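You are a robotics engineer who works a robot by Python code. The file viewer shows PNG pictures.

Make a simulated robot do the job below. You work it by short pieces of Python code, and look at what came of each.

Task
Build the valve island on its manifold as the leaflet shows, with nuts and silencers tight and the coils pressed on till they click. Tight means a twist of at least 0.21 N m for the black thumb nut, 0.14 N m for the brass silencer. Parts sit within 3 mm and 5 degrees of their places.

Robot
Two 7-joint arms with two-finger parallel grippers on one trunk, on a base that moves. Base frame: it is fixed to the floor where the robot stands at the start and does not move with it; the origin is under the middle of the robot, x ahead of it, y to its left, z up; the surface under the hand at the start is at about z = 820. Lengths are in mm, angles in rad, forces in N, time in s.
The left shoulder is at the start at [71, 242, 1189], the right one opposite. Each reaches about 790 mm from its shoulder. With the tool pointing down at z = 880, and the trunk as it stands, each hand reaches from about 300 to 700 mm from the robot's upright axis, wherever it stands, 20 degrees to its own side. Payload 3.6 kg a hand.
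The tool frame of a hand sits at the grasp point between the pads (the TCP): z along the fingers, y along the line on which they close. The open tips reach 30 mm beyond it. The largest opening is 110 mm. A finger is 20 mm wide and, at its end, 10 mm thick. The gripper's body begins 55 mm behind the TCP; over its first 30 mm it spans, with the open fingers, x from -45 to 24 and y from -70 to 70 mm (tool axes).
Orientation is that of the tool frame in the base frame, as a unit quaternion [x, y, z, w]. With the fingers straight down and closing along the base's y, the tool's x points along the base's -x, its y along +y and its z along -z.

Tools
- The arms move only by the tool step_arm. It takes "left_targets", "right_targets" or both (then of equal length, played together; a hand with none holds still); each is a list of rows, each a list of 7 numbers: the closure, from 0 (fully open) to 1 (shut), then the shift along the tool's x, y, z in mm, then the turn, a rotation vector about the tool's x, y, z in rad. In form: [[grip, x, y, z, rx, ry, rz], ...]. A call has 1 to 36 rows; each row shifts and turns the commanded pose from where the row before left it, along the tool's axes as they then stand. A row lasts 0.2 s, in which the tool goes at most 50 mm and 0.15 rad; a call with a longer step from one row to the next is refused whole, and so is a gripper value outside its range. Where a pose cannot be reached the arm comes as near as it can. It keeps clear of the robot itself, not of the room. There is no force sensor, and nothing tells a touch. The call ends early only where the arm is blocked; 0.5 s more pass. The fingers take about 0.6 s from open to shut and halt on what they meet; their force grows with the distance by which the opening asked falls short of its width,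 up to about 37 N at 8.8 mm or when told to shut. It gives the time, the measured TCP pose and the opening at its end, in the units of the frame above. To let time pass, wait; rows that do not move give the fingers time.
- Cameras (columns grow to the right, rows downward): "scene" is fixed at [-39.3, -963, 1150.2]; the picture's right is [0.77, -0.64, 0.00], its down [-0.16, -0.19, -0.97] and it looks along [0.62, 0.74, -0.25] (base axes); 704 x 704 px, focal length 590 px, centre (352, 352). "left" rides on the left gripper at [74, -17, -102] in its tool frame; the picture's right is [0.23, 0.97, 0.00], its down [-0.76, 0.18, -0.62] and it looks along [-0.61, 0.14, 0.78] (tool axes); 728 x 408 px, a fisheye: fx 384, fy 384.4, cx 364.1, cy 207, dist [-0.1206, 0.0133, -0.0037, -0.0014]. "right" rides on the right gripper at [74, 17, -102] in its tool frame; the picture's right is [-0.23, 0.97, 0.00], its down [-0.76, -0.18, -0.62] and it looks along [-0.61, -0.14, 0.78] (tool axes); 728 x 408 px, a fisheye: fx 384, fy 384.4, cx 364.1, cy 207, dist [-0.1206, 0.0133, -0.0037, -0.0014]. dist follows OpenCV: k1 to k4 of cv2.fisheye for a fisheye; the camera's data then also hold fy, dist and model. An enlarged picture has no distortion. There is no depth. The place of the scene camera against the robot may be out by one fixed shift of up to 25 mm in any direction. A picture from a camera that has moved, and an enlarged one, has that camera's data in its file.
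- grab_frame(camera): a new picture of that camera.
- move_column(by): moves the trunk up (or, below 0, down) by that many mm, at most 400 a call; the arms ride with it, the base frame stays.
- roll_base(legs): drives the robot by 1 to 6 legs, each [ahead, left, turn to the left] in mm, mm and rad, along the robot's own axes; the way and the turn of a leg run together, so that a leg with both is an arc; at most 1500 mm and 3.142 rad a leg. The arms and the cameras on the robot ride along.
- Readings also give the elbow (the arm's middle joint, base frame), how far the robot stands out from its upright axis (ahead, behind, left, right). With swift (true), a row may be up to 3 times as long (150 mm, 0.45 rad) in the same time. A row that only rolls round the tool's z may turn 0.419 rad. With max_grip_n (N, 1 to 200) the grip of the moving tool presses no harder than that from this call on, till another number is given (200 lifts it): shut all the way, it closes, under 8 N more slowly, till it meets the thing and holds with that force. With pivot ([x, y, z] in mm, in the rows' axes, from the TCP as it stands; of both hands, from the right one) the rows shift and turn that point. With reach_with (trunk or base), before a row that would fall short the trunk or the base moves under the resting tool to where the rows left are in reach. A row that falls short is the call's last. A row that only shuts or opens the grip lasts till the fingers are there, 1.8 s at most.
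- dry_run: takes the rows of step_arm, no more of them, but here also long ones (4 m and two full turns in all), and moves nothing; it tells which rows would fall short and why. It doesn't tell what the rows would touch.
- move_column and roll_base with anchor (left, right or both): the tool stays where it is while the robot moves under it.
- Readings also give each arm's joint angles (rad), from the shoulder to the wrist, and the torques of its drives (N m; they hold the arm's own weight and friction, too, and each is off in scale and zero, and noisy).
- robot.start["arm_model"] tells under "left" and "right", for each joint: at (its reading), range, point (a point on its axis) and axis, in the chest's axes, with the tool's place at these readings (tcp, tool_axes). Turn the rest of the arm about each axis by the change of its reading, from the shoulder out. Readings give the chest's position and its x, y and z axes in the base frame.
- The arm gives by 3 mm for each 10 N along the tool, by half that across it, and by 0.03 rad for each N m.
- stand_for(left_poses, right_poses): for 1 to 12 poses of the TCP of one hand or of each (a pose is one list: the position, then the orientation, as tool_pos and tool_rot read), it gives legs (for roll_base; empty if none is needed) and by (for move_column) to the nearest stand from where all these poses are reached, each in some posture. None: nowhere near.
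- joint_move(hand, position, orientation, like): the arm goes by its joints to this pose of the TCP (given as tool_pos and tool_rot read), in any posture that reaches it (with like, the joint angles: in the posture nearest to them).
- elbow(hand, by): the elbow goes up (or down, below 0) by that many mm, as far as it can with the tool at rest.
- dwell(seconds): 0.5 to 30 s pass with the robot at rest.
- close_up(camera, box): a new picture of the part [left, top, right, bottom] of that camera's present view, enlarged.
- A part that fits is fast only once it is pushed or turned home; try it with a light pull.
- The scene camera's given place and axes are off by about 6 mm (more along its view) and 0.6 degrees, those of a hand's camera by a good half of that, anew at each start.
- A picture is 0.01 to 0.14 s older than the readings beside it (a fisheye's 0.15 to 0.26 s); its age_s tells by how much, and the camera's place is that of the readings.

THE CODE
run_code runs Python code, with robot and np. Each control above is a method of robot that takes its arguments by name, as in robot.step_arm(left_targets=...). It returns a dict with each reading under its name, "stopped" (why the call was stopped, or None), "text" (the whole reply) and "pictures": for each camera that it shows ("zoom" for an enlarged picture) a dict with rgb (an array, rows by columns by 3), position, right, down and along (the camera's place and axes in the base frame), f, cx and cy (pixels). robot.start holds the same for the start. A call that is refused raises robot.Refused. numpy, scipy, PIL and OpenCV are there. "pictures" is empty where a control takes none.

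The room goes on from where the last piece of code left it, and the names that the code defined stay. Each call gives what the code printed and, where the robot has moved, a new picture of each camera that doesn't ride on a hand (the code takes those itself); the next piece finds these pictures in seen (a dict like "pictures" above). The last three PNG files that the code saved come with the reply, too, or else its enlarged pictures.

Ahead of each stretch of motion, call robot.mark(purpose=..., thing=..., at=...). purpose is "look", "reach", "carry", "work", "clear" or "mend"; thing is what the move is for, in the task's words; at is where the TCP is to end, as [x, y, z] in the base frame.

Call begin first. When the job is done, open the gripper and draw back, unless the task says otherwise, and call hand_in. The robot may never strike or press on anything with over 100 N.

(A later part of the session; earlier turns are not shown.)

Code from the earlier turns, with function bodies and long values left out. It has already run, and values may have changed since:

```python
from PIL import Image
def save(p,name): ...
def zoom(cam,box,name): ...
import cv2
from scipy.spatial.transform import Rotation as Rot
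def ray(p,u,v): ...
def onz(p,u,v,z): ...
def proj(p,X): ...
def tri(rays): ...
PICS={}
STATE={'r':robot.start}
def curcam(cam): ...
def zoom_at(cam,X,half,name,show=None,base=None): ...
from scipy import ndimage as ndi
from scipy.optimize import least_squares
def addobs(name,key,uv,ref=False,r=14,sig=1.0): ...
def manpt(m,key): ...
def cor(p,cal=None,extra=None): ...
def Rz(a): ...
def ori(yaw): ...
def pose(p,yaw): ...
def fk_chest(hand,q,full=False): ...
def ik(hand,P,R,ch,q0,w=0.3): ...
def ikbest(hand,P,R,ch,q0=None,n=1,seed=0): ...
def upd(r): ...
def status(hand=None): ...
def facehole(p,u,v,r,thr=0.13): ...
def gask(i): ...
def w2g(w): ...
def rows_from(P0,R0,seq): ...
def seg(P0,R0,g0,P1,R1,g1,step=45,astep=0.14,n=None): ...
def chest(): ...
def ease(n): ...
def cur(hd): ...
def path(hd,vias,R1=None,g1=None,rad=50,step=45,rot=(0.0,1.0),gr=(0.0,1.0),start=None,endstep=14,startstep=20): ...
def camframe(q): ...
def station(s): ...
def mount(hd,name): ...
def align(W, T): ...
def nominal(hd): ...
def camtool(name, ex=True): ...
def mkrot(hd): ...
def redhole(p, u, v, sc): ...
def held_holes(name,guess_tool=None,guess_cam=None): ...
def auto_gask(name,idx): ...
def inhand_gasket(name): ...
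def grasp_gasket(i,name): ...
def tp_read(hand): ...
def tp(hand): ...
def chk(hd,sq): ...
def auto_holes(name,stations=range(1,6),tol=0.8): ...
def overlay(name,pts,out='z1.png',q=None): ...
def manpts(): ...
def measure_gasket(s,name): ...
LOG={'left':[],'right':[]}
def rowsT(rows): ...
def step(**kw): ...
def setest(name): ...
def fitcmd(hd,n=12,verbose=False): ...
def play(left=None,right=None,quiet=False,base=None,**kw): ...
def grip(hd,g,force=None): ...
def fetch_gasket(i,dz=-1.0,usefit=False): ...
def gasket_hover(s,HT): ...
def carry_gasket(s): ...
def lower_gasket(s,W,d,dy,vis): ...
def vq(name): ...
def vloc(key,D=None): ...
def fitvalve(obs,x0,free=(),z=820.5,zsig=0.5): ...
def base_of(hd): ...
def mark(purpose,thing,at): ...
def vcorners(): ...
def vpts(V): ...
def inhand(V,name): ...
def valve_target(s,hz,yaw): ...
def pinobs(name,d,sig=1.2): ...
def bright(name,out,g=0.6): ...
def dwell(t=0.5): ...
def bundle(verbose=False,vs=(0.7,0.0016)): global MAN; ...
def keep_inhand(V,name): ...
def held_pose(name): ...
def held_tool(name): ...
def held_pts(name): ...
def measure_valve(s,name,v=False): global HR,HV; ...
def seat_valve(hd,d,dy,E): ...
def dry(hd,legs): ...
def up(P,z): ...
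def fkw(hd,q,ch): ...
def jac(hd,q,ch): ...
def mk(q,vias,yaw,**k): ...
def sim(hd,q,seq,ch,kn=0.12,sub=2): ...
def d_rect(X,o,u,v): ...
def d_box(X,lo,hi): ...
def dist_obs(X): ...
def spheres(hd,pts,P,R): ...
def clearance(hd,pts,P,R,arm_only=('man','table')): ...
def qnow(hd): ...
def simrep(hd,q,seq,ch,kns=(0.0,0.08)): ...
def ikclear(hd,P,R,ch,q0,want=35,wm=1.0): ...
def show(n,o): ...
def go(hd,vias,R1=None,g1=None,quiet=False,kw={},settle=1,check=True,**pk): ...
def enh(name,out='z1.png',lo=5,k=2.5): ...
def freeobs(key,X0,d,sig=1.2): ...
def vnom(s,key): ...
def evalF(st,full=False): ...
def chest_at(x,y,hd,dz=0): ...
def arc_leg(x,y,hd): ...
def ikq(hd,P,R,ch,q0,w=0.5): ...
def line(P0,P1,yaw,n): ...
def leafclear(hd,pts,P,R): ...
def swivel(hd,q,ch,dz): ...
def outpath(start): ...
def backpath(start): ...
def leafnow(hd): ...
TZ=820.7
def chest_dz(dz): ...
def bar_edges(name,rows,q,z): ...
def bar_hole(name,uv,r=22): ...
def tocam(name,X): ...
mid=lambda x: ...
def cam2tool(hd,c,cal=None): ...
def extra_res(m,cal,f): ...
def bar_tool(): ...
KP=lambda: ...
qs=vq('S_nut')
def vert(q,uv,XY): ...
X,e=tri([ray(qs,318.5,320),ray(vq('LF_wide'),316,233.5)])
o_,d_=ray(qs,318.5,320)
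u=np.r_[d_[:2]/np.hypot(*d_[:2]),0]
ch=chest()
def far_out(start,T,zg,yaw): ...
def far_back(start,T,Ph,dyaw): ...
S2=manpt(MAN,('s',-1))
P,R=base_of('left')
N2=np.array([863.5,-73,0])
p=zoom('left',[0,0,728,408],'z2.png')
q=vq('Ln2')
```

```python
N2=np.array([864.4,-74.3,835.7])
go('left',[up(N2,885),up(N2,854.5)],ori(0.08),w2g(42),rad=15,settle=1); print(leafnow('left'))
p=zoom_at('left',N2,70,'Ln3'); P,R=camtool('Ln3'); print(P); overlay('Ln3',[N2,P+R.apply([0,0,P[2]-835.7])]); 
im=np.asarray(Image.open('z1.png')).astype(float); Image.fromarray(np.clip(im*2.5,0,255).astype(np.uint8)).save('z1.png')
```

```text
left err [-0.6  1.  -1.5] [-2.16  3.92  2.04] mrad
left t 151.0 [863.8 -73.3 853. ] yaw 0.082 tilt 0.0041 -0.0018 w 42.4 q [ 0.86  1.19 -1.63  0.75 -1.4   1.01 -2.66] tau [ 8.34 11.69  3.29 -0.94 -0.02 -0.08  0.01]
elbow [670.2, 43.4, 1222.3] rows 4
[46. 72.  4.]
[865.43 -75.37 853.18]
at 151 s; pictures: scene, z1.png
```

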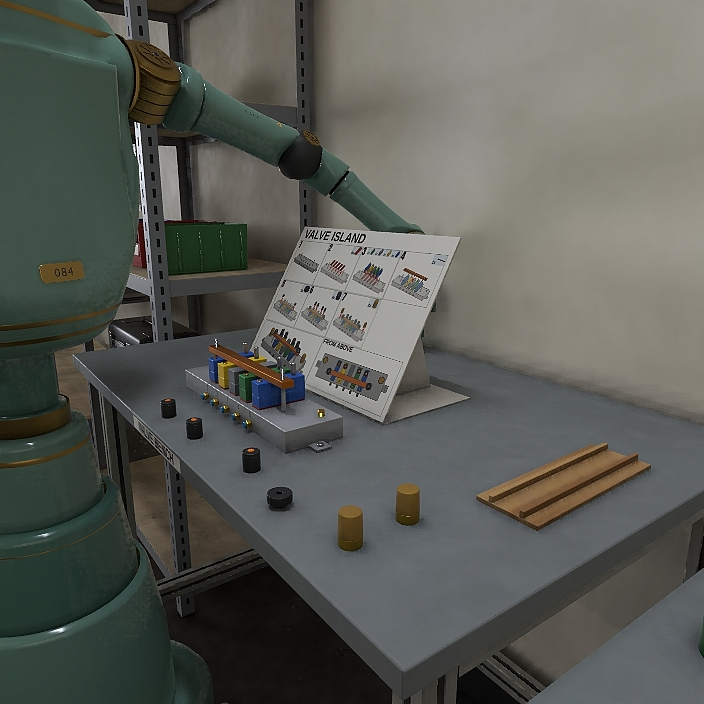

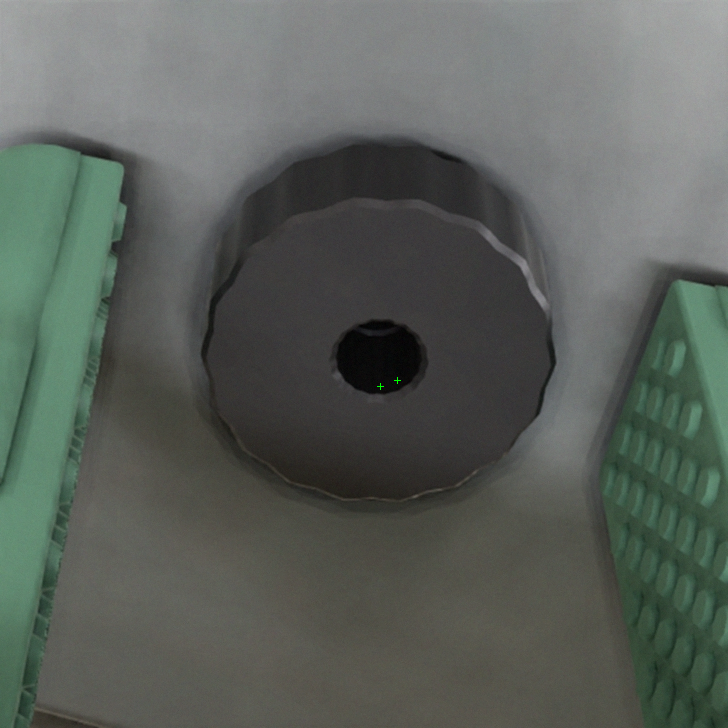

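```python
def nut_fit(name,cuv,rim,Rn=14.05):
    P,R=camtool(name); q=vq(name); o_,d_=ray(q,*cuv); n=R.apply([0,0,1])
    def f(t):
        C=o_+d_*t[0]; out=[]
        for uv in rim:
            o2,d2=ray(q,*uv); X=o2+d2*((C+n*0.5-o2)@n)/(d2@n); out.append(np.linalg.norm(np.cross(X-C,n))-Rn)
        return out
    s=least_squares(f,[140.]); C=o_+d_*s.x[0]; T=R.inv().apply(C-P); print('nut top in tool',T,'world',C,'res',s.fun); return T
T=nut_fit('Ln3',(378.5,360),[(201,356),(556,361),(550,312),(207,308),(214,407),(543,410)])
```

```text
nut top in tool [-0.9   0.21 22.83] world [866.21 -75.11 830.35] res [-0.05  0.03 -0.16  0.   -0.06  0.23]
at 151 s; pictures: none, as the robot has not moved
```

```python
grip('left',1.0,20)
p=zoom_at('left',N2,70,'Ln4'); setest('Ln4'); print(camtool('Ln4')[0]); enh('Ln4',lo=0,k=3)
```

```text
left t 152.4 [863.3 -73.1 853.2] yaw 0.082 tilt 0.0040 0.0002 w 26.2 q [ 0.86  1.19 -1.63  0.76 -1.4   1.   -2.66] tau [ 7.72 11.13  3.78 -0.78  0.05 -0.01  0.04]
[865.02 -75.22 853.35]
at 152 s; pictures: scene, z1.png
```

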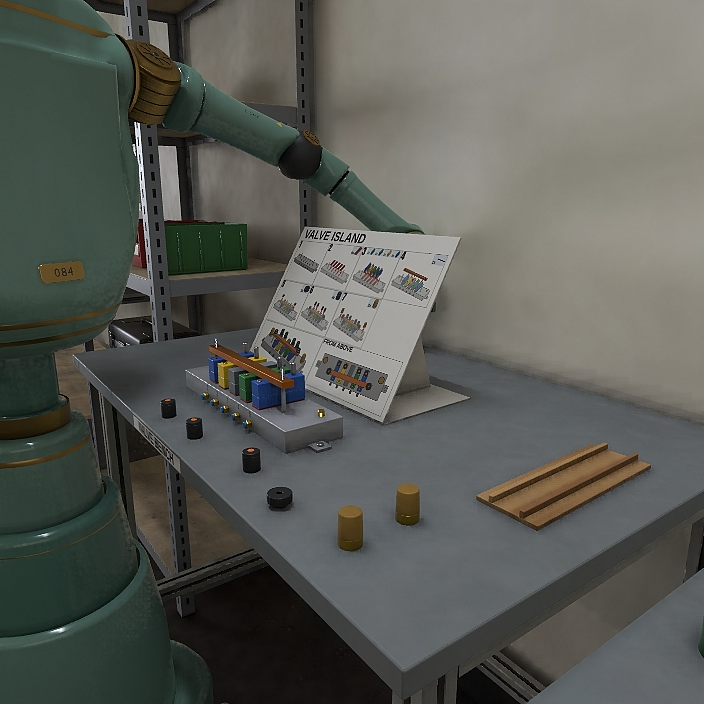

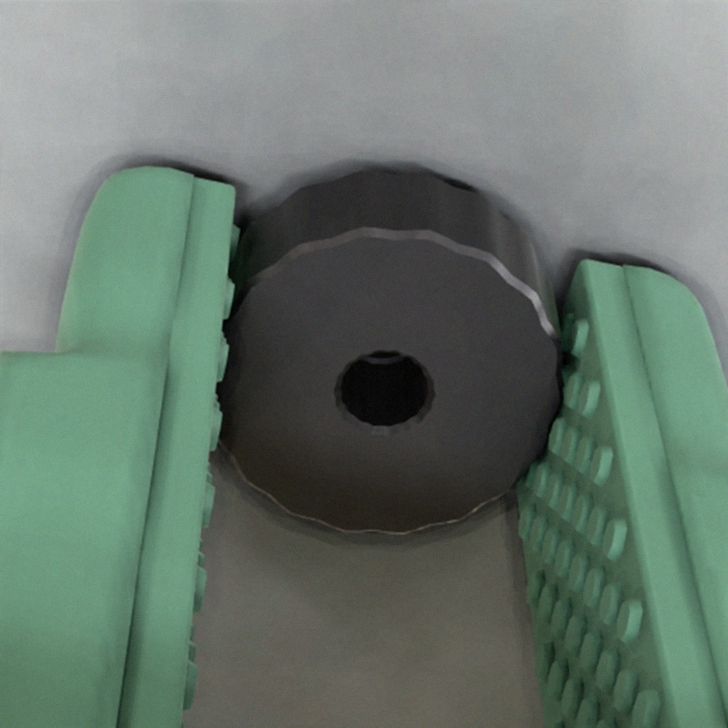

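```python
def rim_points(name,cuv,angs,r0,r1):
    im=cv2.GaussianBlur(np.asarray(PICS[name]['rgb']).astype(np.float32).mean(2),(0,0),1.0); out=[]
    for a in np.radians(angs):
        rr=np.arange(r0,r1,0.5); xs=cuv[0]-.5+rr*np.cos(a); ys=cuv[1]-.5+rr*np.sin(a); pr=ndi.map_coordinates(im,[ys,xs],order=1)
        j=np.argmax(np.abs(np.gradient(pr))); out.append((xs[j]+.5,ys[j]+.5))
    return out
rim=rim_points('Ln4',(384,392),np.arange(50,131,4),125,165)
P,R=camtool('Ln4'); q=vq('Ln4')
for zt in (17,19,21,23):
    def onplane(uv,z=zt):
        o2,d2=ray(q,*uv); n=R.apply([0,0,1]); return R.inv().apply(o2+d2*((P+n*z-o2)@n)/(d2@n)-P)
    C=onplane((384,392)); rr=[np.linalg.norm((onplane(uv,zt+0.7)-C)[:2]) for uv in rim]
    fr=[np.linalg.norm((onplane(uv,zt+0.7)-C)[:2]) for uv in [(362,227),(430,230),(488,251),(535,290),(305,243)]]
    print(zt,C,'back rim',np.max(rr),np.min(rr),'front peaks',np.array(fr),'world z',P[2]-zt)
print('tips',onplane((236,186),30),onplane((582,260),30),onplane((517,485),30))
```

```text
17 [-0.21 -0.08 17.  ] back rim 14.036697185409551 13.602300461484194 front peaks [13.73 13.74 13.83 13.9  13.66] world z 836.3541082473878
19 [-1.46  0.27 19.  ] back rim 14.259285651370323 13.818455743154022 front peaks [13.96 13.97 14.06 14.13 13.89] world z 834.3541082473878
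21 [-2.7   0.61 21.  ] back rim 14.481874143588522 14.034611727928752 front peaks [14.2  14.21 14.3  14.36 14.12] world z 832.3541082473878
23 [-3.95  0.96 23.  ] back rim 14.704462660871956 14.250768383814458 front peaks [14.43 14.44 14.53 14.6  14.35] world z 830.3541082473878
tips [  7.62 -13.6   30.  ] [ 7.42 14.7  30.  ] [-15.1   15.82  30.  ]
at 152 s; pictures: none, as the robot has not moved
```

```python
NT=np.array([-0.5,0.0,17.7]); NH=15.0
S2=manpt(MAN,('s',-1)); P,R=base_of('left'); yaw1=0.08+3.0; Rh=ori(yaw1)
Ph=S2+[0,0,3.5+NH]-Rh.apply(NT)
vias=[up(P,900),[830,-85,1165],[570,-240,1160],up(Ph,1000),Ph]; pk=dict(rad=[15,60,120,30],rot=(0.3,0.93),endstep=5)
sq=path('left',vias,3.0,1,start=(P,R,1),**pk); o=simrep('left',qnow('left'),sq,chest()); print(len(sq),np.array([leafclear('left',p,P_,R_) for _,p,_,P_,R_ in o])[6:].min(0))
print(min(dist_obs(np.array([s[0]+s[1].apply([a,b,33]) for a in(-14,14) for b in (-24,0,24)]))['leaf'].min() for s in sq))
mark('carry','thumb nut',Ph-[0,0,10])
go('left',vias,3.0,settle=2,**pk)
p=zoom_at('left',S2+[0,0,0],150,'Lns'); P,R=camtool('Lns'); print(P); overlay('Lns',KP()+[S2,manpt(MAN,('sb',-1)),manpt(MAN,('s',1)),P+R.apply(NT)])
zoom_at('scene',S2+[0,0,10],58,'S_ns'); overlay('S_ns',[S2,P+R.apply(NT),P+R.apply(NT+[0,0,NH])],'z2.png')
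```

```text
sim 0.00: clear 4 wall13 at 1/64 err 0.0 margin 0.07 q end [ 0.89  0.65 -1.25  1.89 -2.8   1.95  1.7 ] elbow [ 593.92  -83.98 1150.83]
  sim 0.08: clear 4 wall13 at 1/64 err 0.0 margin 0.23 q end [ 1.05  0.68 -1.45  1.89 -2.63  1.78  1.86] elbow [ 605.83  -99.61 1183.24]
32 [66.94 65.51 15.27]
38.97245932195108
left err [-2.17  1.55 -0.16] [ 0.34 -1.55  1.36] mrad
left t 159.2 [ 395.5 -295.   952.5] yaw 3.082 tilt 0.0020 -0.0001 w 25.8 q [ 1.05  0.68 -1.46  1.91 -2.63  1.78  1.87] tau [12.57  2.74  7.15  4.23  0.03  0.06 -0.14]
elbow [607.1, -100.6, 1182.0] rows 34
[ 395.91 -296.03  951.97]
at 159 s; pictures: scene, z1.png, z2.png
```

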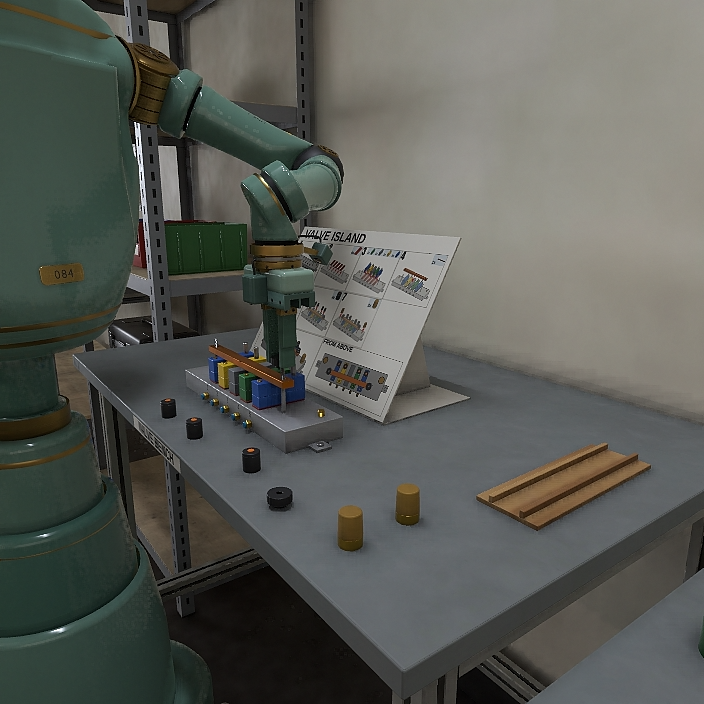

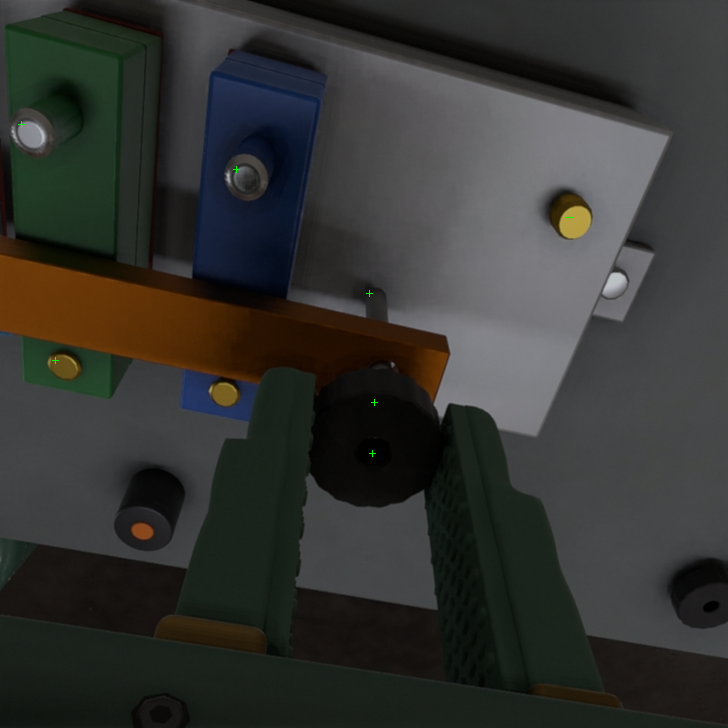

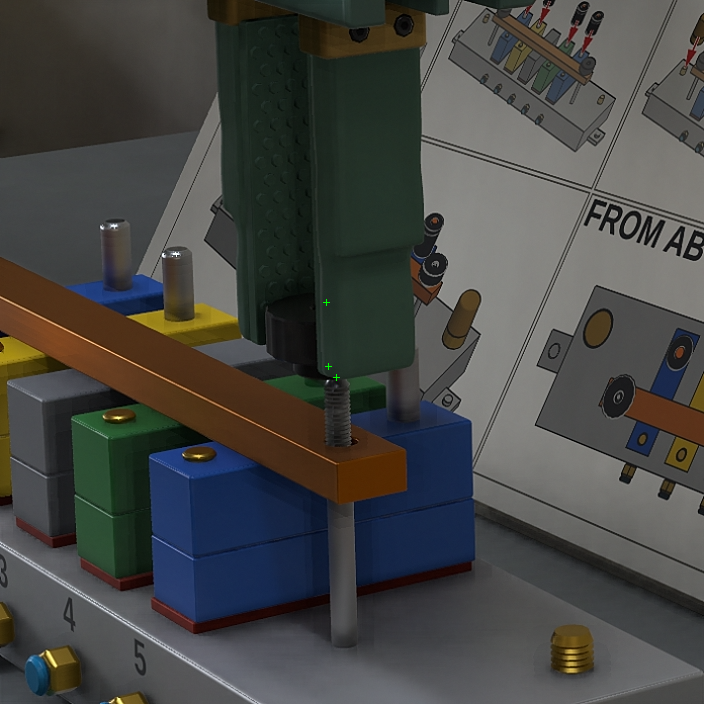

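```python
freeobs(('stem',4,0),None or vnom(4,'stem'),{'Lns':(31,135)}); freeobs(('stem',5,0),vnom(5,'stem'),{'Lns':(245,179)}); freeobs(('nip',-1,0),[428,-343,862],{'Lns':(573,220),'S_ns':(572,630)},1.5)
freeobs(('btn',4,0),vnom(4,'btn'),{'Lns':(65,366)}); addobs('Lns',('sb',-1),(375.5,298),sig=2)
bundle(True); setest('Lns'); P,R=camtool('Lns'); S2=manpt(MAN,('s',-1))
q=vq('Lns'); n=R.apply([0,0,1]); o2,d2=ray(q,373,453); NT=R.inv().apply(o2+d2*((P+n*17.7-o2)@n)/(d2@n)-P); print('NT',NT)
Wn=P+R.apply(NT+[0,0,NH]); d=S2-Wn; E=P-base_of('left')[0]; print('shift',d,'E',E,'EX',EX['Lns'])
qs=vq('S_ns'); o_,d_=ray(qs,266,325); v=np.array([d_[1],-d_[0],0])/np.hypot(*d_[:2]); X=vert(qs,(266,325),S2); print('scene: nut centre - stud across view',(X-S2)@v+14,'hand cam',-d@v,v)
overlay('Lns',KP()+[S2,manpt(MAN,('sb',-1)),P+R.apply(NT)])
```

```text
{'x': (416.22, 0.25), 'y': (-185.74, 0.29), 'z': (852.85, 2.01), 'yaw': (-0.0642, 0.001), 'pitch': (37.98, 0.03), 'hs': (13.0, 0.02), 'ps': (27.99, 0.05), 'ph': (15.49, 0.13), 'so': (112.06, 0.16), 'sh': (63.74, 0.21), 'sx': (-12.02, 0.13), 'nx': (30.0, 50.0), 'ny': (150.0, 50.0), 'nh': (12.0, 50.0)}
left [-3.35 -0.8  -3.64] [-3.54  4.43  5.4 ] sd [0.31 1.3  1.6 ] [1.69 1.57 1.32]
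right [ 1.54 -2.87 -0.09] [3.41 0.17 6.63] sd [0.28 1.29 1.57] [1.49 1.25 1.19]
scene [ 5.38  3.12 15.55] [-0.17 -3.44 -1.35] sd [0.99 2.11 0.87] [1.01 1.12 0.99]
NT [-0.04 -0.02 17.7 ]
shift [ 0.5  -2.01 -2.84] E [-0.74  1.42 -0.24] EX [ 0.63  1.07  0.16  0.    0.   -0.  ]
scene: nut centre - stud across view -1.4042497261191826 hand cam -1.48234087630369 [ 0.85 -0.52  0.  ]
at 159 s; pictures: z1.png
```

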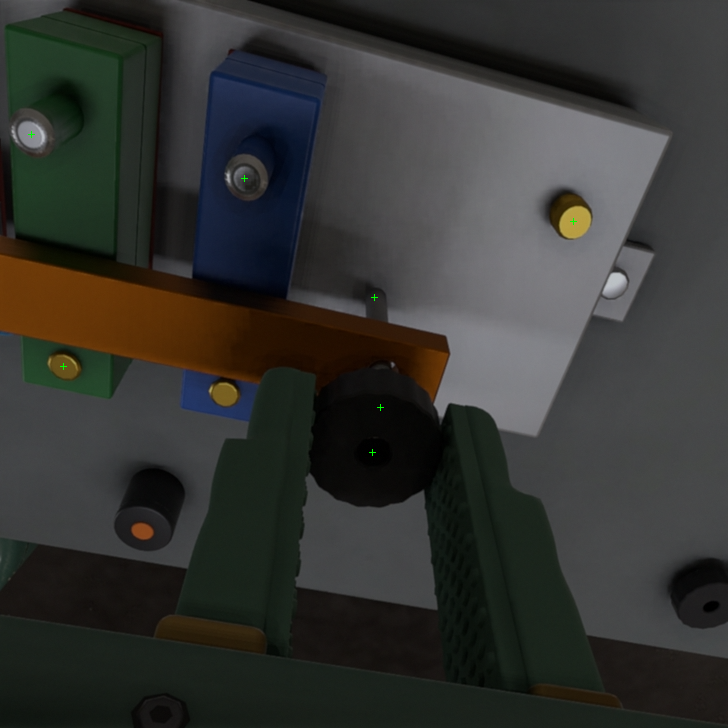

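```python
b=base_of('left'); Pb,Rb=b; dd=d+E*0.25; print(Pb,dd)
play(left=[(Pb+[dd[0],dd[1],z],Rb,1.0) for z in (-0.7,-1.5,-4,-6.5,-6.5,-6.5)],base={'left':b}); LOG['left'][-1]['free']=False
def viewfit(name,obs,sig=(1.5,1.5,2.5,0.002,0.002,0.002)):
    p=PICS[name]
    def f(x): 
        q=cor(p,extra=x); return np.r_[(proj(q,np.array([o[0] for o in obs]))-np.array([o[1] for o in obs])).ravel()/1.2,x/np.array(sig)]
    s=least_squares(f,np.zeros(6),x_scale=sig); EX[p.get('view',name)]=s.x; return s.x,np.abs(s.fun[:-6]).max()*1.2
p=zoom_at('left',S2+[0,0,0],150,'Lns2'); P,R=camtool('Lns2'); print(P); overlay('Lns2',KP()+[S2,manpt(MAN,('sb',-1)),manpt(MAN,('s',1)),P+R.apply(NT)])
zoom_at('scene',S2+[0,0,10],58,'S_ns2','z2.png');
```

```text
[ 397.26 -296.2   952.36] [ 0.32 -1.66 -2.9 ]
left err [-1.68  1.06 -0.16] [3.13 0.85 1.87] mrad
left t 160.5 [ 395.9 -296.8  945.7] yaw 3.082 tilt -0.0001 -0.0020 w 25.8 q [ 1.04  0.67 -1.46  1.89 -2.63  1.77  1.86] tau [12.79  1.95  6.87  3.66 -0.18 -0.21  0.01]
[ 396.75 -298.26  944.23]
at 161 s; pictures: scene, z1.png, z2.png
```

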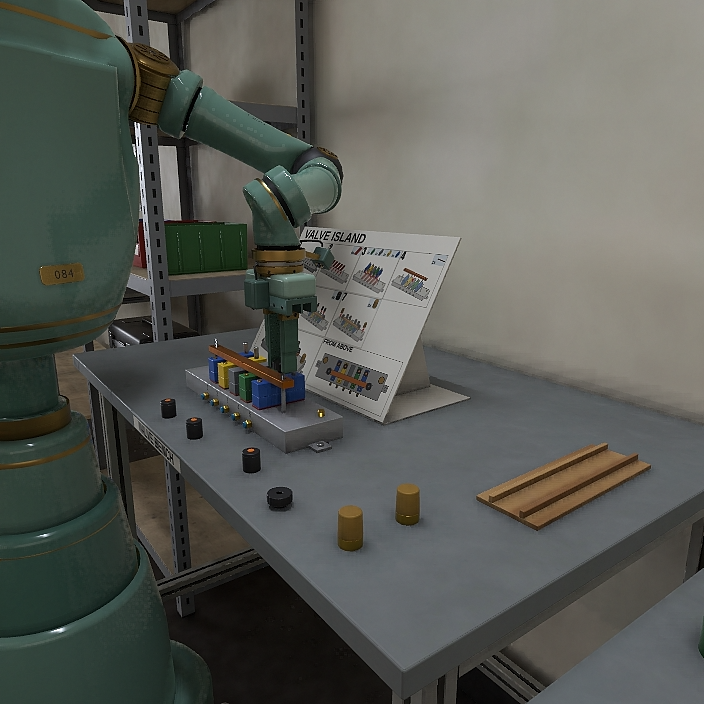

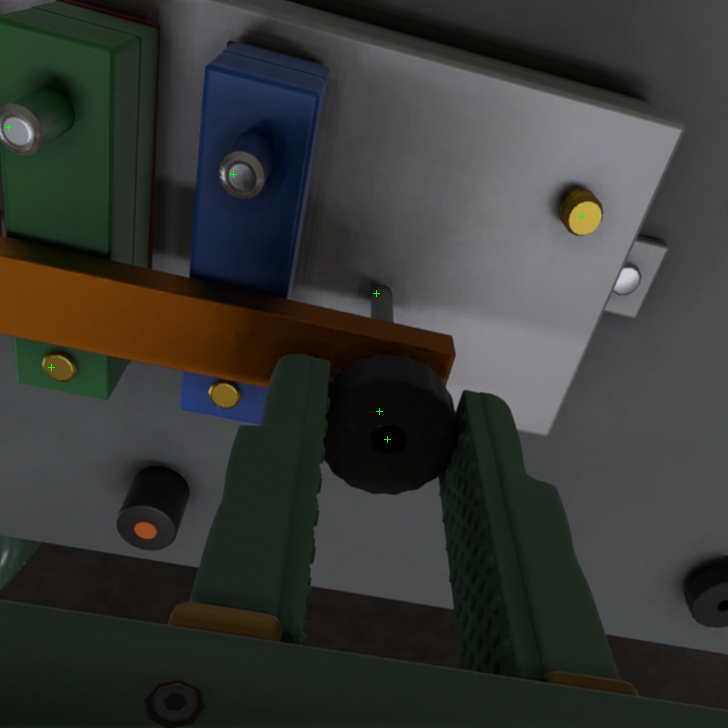

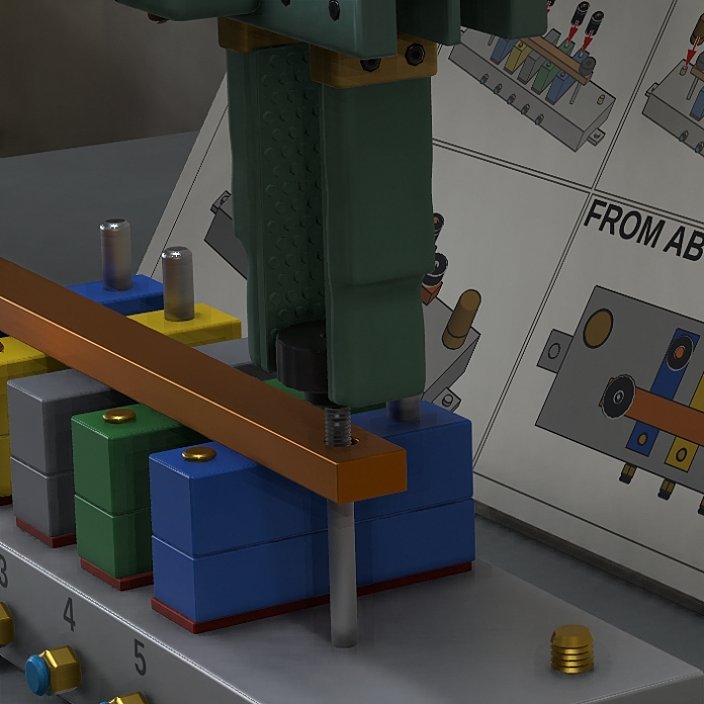

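```python
def track(a,b,box):
    A=np.asarray(PICS[a]['rgb']).astype(np.float32).mean(2);B=np.asarray(PICS[b]['rgb']).astype(np.float32).mean(2)
    l,t,r,bo=box; m=cv2.matchTemplate(B,A[t:bo,l:r],cv2.TM_CCOEFF_NORMED); y,x=np.unravel_index(m.argmax(),m.shape)
    sx=0.5*(m[y,x-1]-m[y,x+1])/(m[y,x-1]-2*m[y,x]+m[y,x+1]); sy=0.5*(m[y-1,x]-m[y+1,x])/(m[y-1,x]-2*m[y,x]+m[y+1,x])
    return np.array([x+sx-l,y+sy-t]),m.max()
qs=vq('S_ns2'); pxz=np.diff(proj(qs,[S2+[0,0,20],S2+[0,0,19]])[:,1])[0]; print('px/mm',pxz,track('S_ns','S_ns2',(320,200,410,300))[0]/pxz)
b=base_of('left'); Pb,Rb=b
play(left=[(Pb+[0,0,z],Rb,1.0) for z in (-2.5,-5,-5,-5)],base={'left':b}); LOG['left'][-1]['free']=False
zoom_at('scene',S2+[0,0,10],58,'S_ns3','z2.png'); print(track('S_ns2','S_ns3',(330,220,420,330))[0]/pxz)
```

```text
px/mm 4.299787731843594 [2.57 6.66]
left err [-0.68 -0.44  1.14] [ 3.13  0.85 -2.13] mrad
left t 161.4 [ 396.9 -298.3  942. ] yaw 3.078 tilt -0.0001 -0.0020 w 25.8 q [ 1.03  0.67 -1.46  1.87 -2.63  1.76  1.86] tau [13.51  3.14  7.77  2.91 -0.55 -0.39 -0.11]
[0.04 5.09]
at 161 s; pictures: scene, z2.png
```

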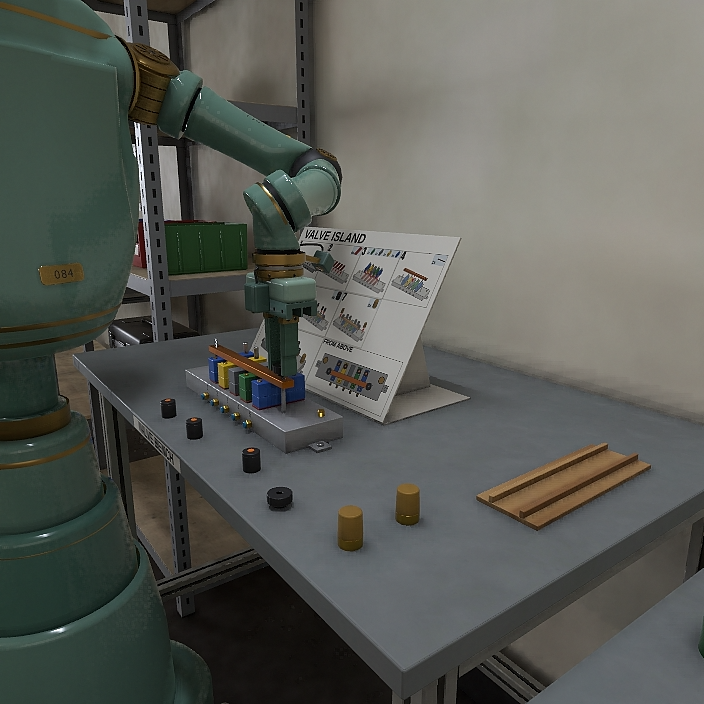

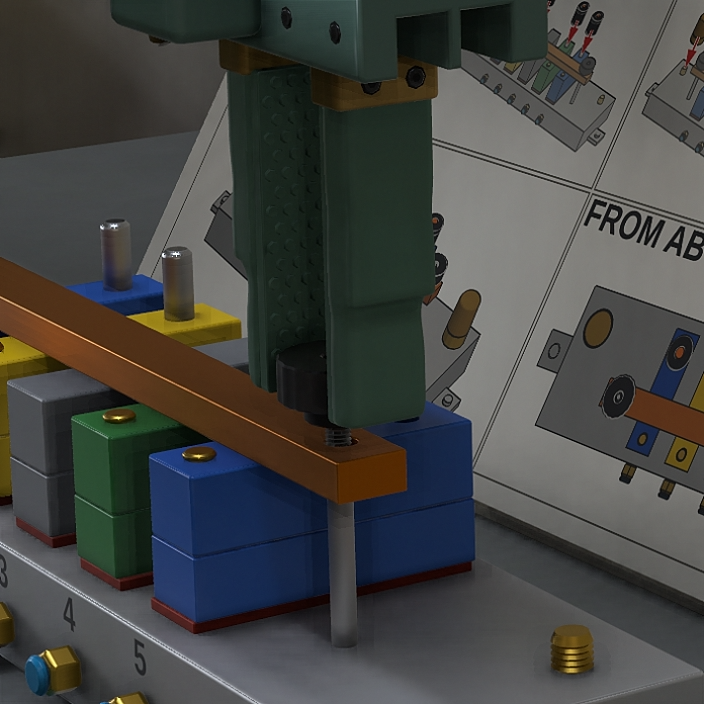

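```python
import inspect
p=zoom_at('scene',S2+np.array([0,0,10]),58,'S_ns4',show='a.png')
r=robot.grab_frame(camera='left'); pl=r['pictures']['left']; save(pl,'b.png')
r=robot.grab_frame(camera='scene'); save(r['pictures']['scene'],'c.png')
status()
```

```text
left t 161.4 [ 396.9 -298.3  942. ] yaw 3.078 tilt -0.0001 -0.0020 w 25.8 q [ 1.03  0.67 -1.46  1.87 -2.63  1.76  1.86] tau [13.51  3.14  7.77  2.91 -0.55 -0.39 -0.11]
right t 161.4 [-213.8 -383.4 1172.1] yaw -0.520 tilt -0.0030 -0.0034 w 92.0 q [ 0.37  2.1  -0.52  2.21  2.29 -1.37  0.01] tau [ 4.52 10.46  6.45 -2.26  0.05  0.03 -0.13]
at 161 s; pictures: a.png, b.png, c.png
```

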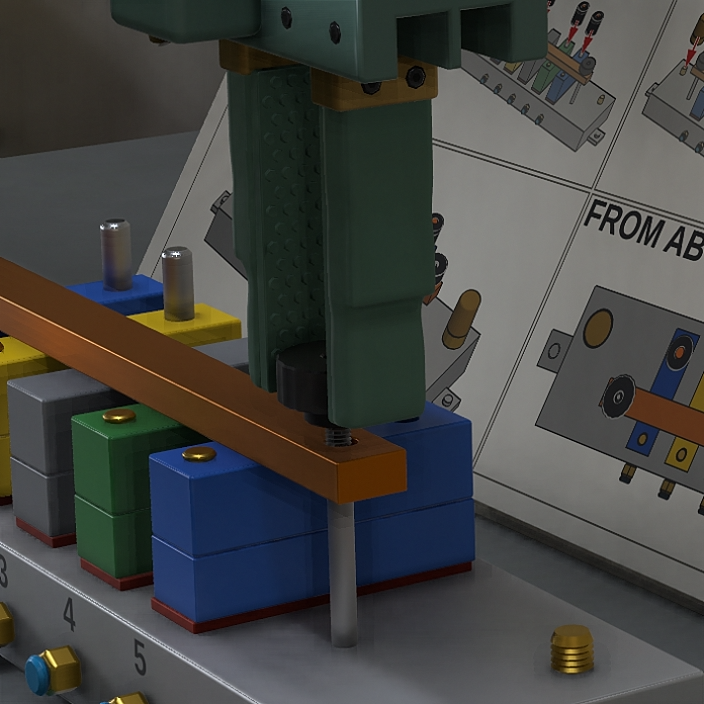

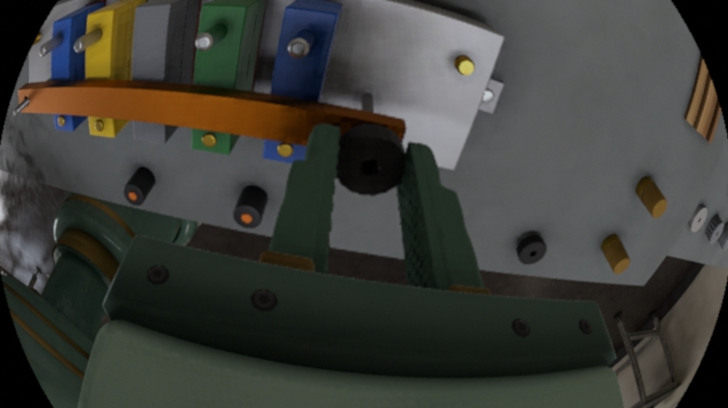

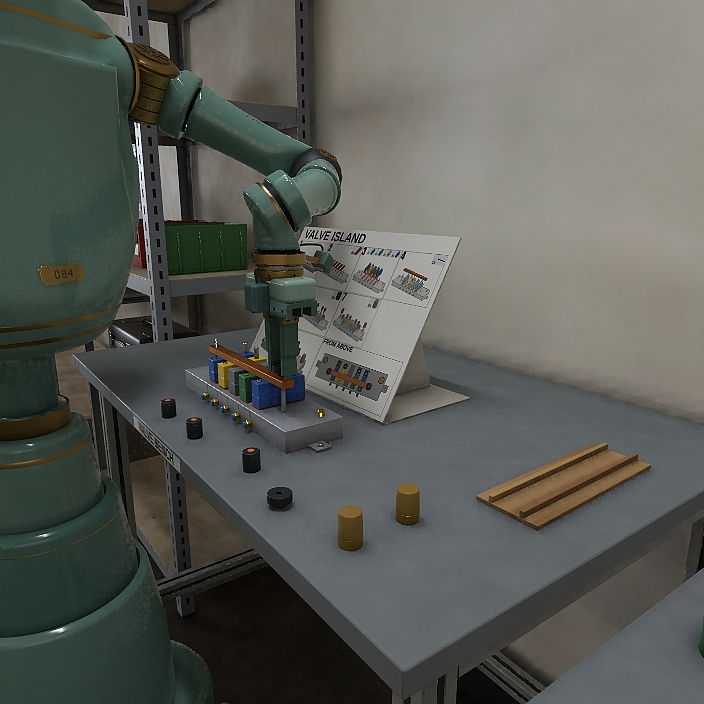

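```python
p=zoom_at('scene',np.array([397.1,-296.8,906]),24,'S_ns4z',show='a.png')
enh('S_ns4z','b.png',0,2.0) if True else None
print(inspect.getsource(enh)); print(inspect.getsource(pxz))
```

```text
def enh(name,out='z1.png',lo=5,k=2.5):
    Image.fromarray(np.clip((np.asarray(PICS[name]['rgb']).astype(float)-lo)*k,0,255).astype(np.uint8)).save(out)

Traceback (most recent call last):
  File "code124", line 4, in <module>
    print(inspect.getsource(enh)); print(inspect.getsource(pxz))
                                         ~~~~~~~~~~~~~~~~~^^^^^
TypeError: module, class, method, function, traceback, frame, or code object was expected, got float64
at 161 s; pictures: a.png, b.png
```

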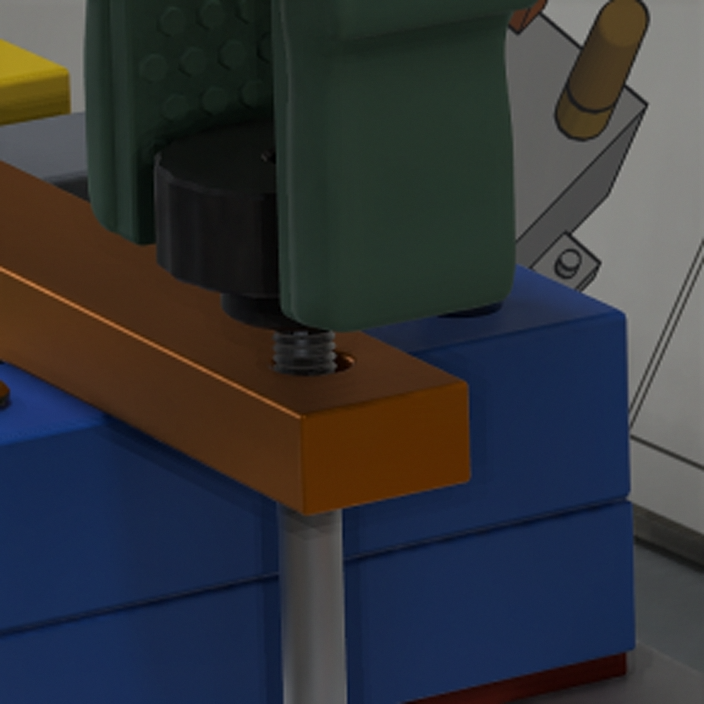

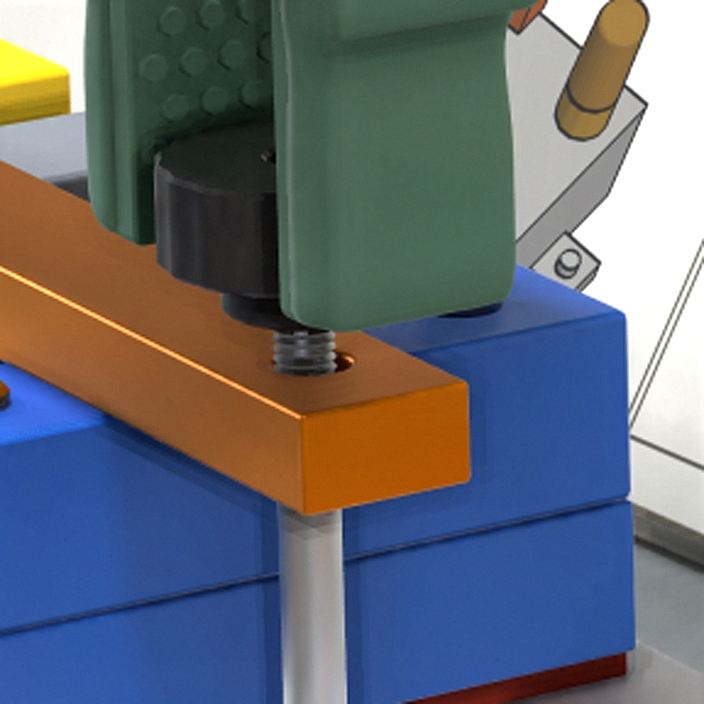

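```python
print(pxz)
mark('work','black thumb nut',(397.3,-297.3,938))
r=step(left_targets=[[1,0,0,3,0,0,0],[1,0,0,0,0,0,0]]); LOG['left'][-1]['free']=False
status('left')
zoom_at('scene',S2+np.array([0,0,10]),58,'S_ns5')
d,c=track('S_ns4','S_ns5',(330,240,420,350)); print(d,c,d/pxz)
p=zoom_at('scene',np.array([397.1,-296.8,906]),24,'S_ns5z'); enh('S_ns5z','b.png',0,2.0)
```

```text
4.299787731843594
left t 161.9 [ 396.9 -297.1  939.2] yaw 3.078 tilt 0.0000 0.0000 w 26.2 q [ 1.03  0.67 -1.46  1.87 -2.63  1.76  1.86] tau [12.97  2.52  6.94  1.79 -0.82 -0.46 -0.02]
[-1.14  6.6 ] 0.9531488 [-0.27  1.53]
at 162 s; pictures: scene, b.png
```

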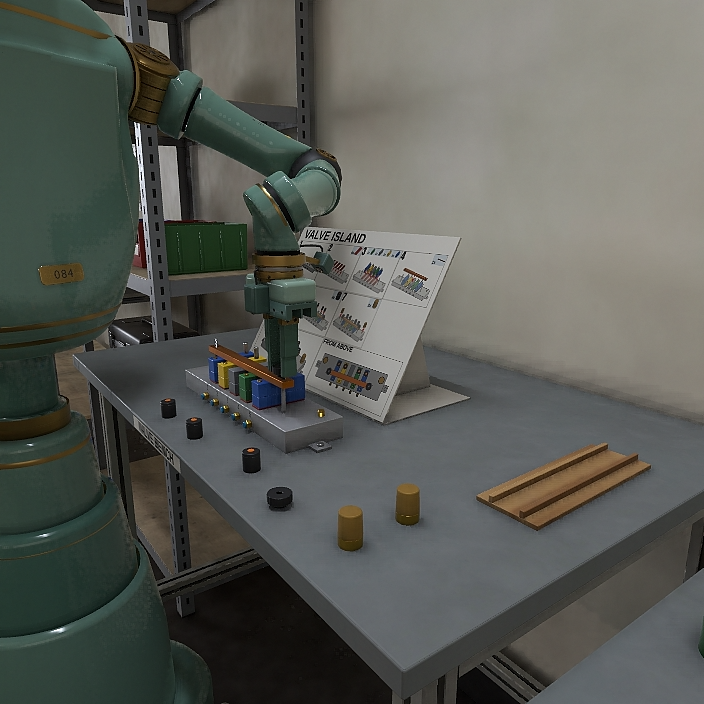

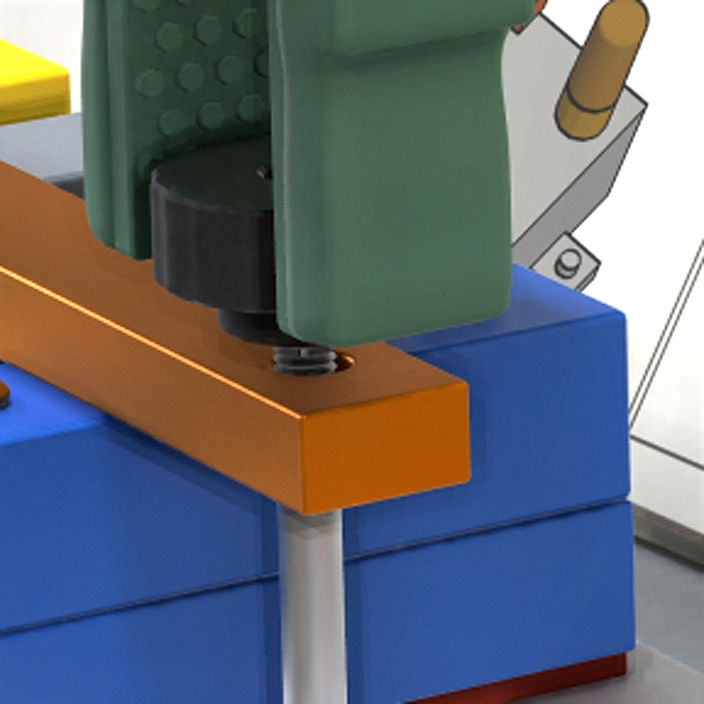

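```python
mark('work','black thumb nut',(397.3,-297.3,937))
rows=[[1,0,0,0.1,0,0,0.415]]*11
print(robot.dry_run(left_targets=rows)['text'][:300])
r=step(left_targets=rows); LOG['left'][-1]['free']=False
print(r['stopped']); status('left')
p=zoom_at('scene',np.array([397.1,-296.8,906]),24,'S_ns6z'); enh('S_ns6z','b.png',0,2.0)
```

```text
every row is in reach
None
left t 164.6 [ 397.8 -297.8  938.8] yaw -1.485 tilt -0.0001 0.0028 w 25.9 q [ 1.63  0.52 -2.24  1.87 -2.09  1.1  -2.25] tau [12.93  0.3   5.76  0.84 -0.17 -0.33 -0.13]
at 165 s; pictures: scene, b.png
```

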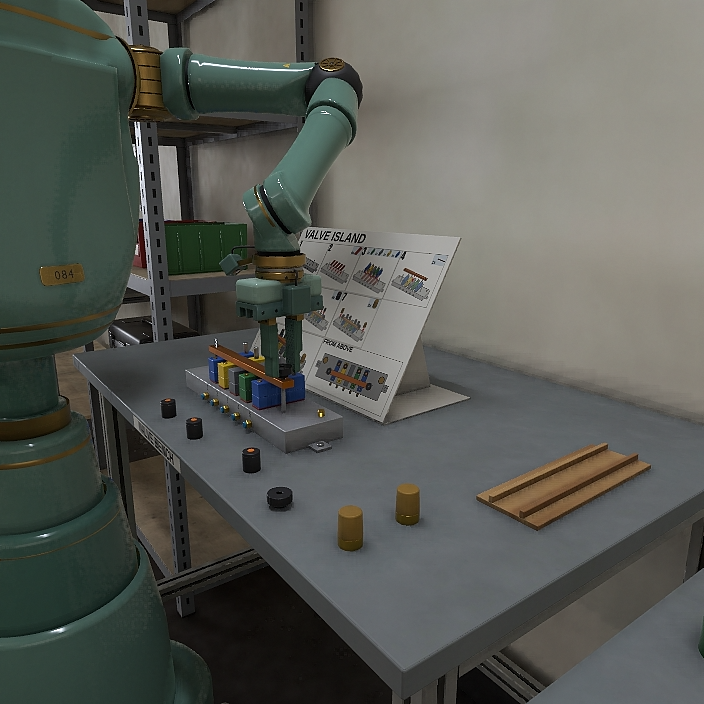

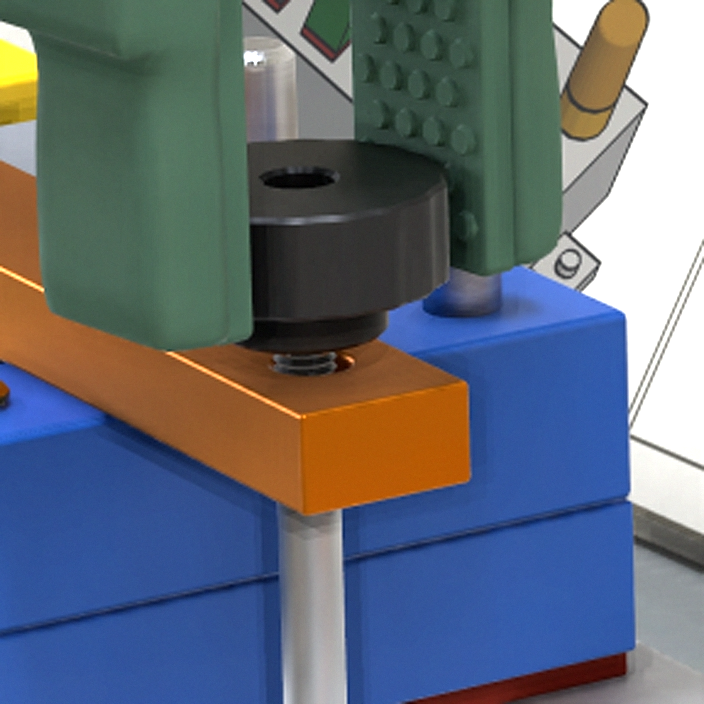

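```python
print(STATE['r']['left_elbow'])
print(leafnow('left') if True else '')
```

```text
[589.5, -169.3, 1301.9]
[172. 136. 278.]
at 165 s; pictures: none, as the robot has not moved
```

```python
P,R=tp('left')
seq=[(P,Rot.from_rotvec([0,0,0.105*k])*R,1.0) for k in range(1,49)]
for n in (40,44,48):
    print(n); o=simrep('left',qnow('left'),seq[:n],chest())
print(robot.dry_run(left_targets=[[0.66,0,0,-1.5,0,0,-0.415]]+[[0.66,0,0,0,0,0,-0.415]]*11)['text'])
```

```text
40
  sim 0.00: clear 64 leaf5 at 79/80 err 0.0 margin 0.24 q end [ 1.05  0.67 -1.48  1.87 -2.62  1.74  1.51] elbow [ 604.34 -100.43 1178.41]
  sim 0.08: clear 84 leaf5 at 79/80 err 0.0 margin 0.34 q end [ 1.19  0.67 -1.65  1.87 -2.49  1.6   1.62] elbow [ 609.14 -114.94 1206.01]
44
  sim 0.00: clear 57 leaf5 at 87/88 err 0.0 margin 0.18 q end [ 0.98  0.66 -1.39  1.87 -2.69  1.81  1.87] elbow [ 600.21  -93.53 1164.83]
  sim 0.08: clear 81 leaf5 at 87/88 err 0.0 margin 0.34 q end [ 1.17  0.67 -1.64  1.87 -2.51  1.62  2.03] elbow [ 608.73 -113.46 1202.98]
48
  sim 0.00: clear 52 leaf5 at 95/96 err 0.0 margin 0.10 q end [ 0.91  0.65 -1.3   1.87 -2.76  1.88  2.22] elbow [ 594.78  -86.64 1151.03]
  sim 0.08: clear 77 leaf5 at 95/96 err 0.0 margin 0.33 q end [ 1.14  0.67 -1.6   1.87 -2.53  1.65  2.43] elbow [ 607.82 -110.39 1196.83]
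every row is in reach
at 165 s; pictures: scene
```

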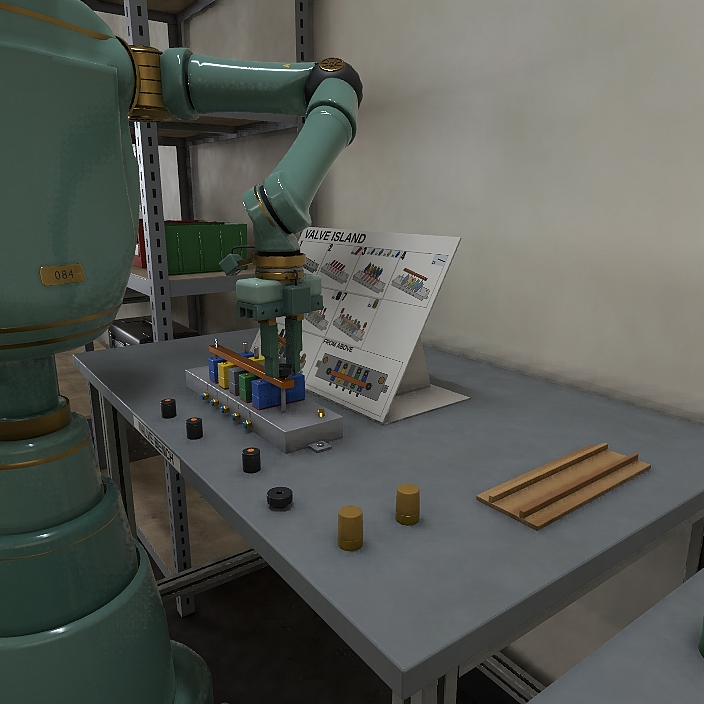

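```python
def stroke(hd,nb,nf,wopen=38,dz0=0.0,feed=0.066,a=0.415,last=None,**kw):
    go_=w2g(wopen); rows=[]
    if dz0: rows.append([1,0,0,dz0,0,0,0])
    rows.append([go_,0,0,0,0,0,0])
    rows+=[[go_,0,0,0,0,0,-a]]*nb
    rows.append([1,0,0,0,0,0,0])
    rows+=[[1,0,0,feed,0,0,a]]*nf
    if last: rows+=last
    t=robot.dry_run(**{hd+'_targets':rows})['text']
    if 'every row' not in t: raise RuntimeError(t)
    r=step(**{hd+'_targets':rows},**kw)
    if LOG[hd]: LOG[hd][-1]['free']=False
    print(r['stopped']); status(hd); return r
mark('work','black thumb nut',(397.3,-297.3,938))
stroke('left',12,13,dz0=-1.8)
p=zoom_at('scene',np.array([397.1,-296.8,906]),24,'S_ns7z'); enh('S_ns7z','b.png',0,2.0)
```

```text
None
left t 171.7 [ 396.2 -297.   938.3] yaw -1.899 tilt 0.0009 0.0056 w 26.0 q [ 1.67  0.49 -2.29  1.87 -2.06  1.05 -2.62] tau [14.72  0.63  6.57  1.46  0.04 -0.15 -0.12]
at 172 s; pictures: scene, b.png
```

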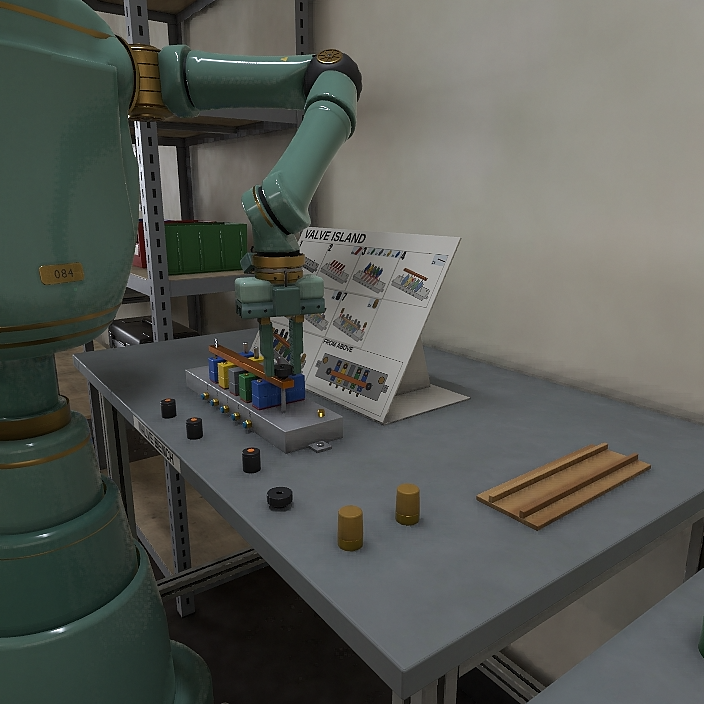

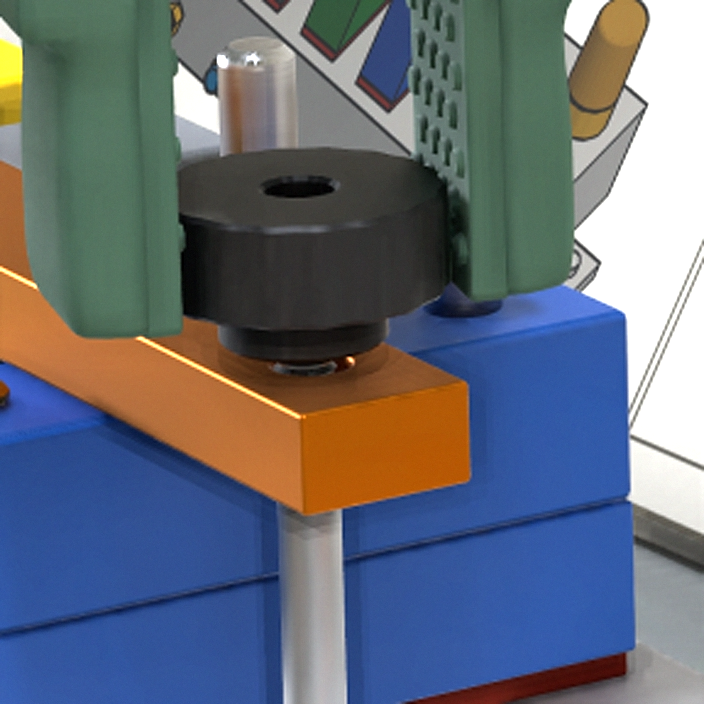

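```python
mark('work','black thumb nut',(397.3,-297.3,937))
stroke('left',13,13)
p=zoom_at('scene',np.array([397.1,-296.8,906]),24,'S_ns8z'); enh('S_ns8z','b.png',0,2.0)
print(track('S_ns7z','S_ns8z',(240,150,360,260)))
```

```text
None
left t 179.0 [ 397.7 -295.5  937.3] yaw -1.902 tilt 0.0016 0.0012 w 27.0 q [ 1.67  0.49 -2.29  1.87 -2.05  1.04 -2.63] tau [15.92  1.3   5.71  0.3  -0.45  0.02 -0.12]
(array([-0.38,  8.46]), np.float32(0.8510508))
at 179 s; pictures: scene, b.png
```

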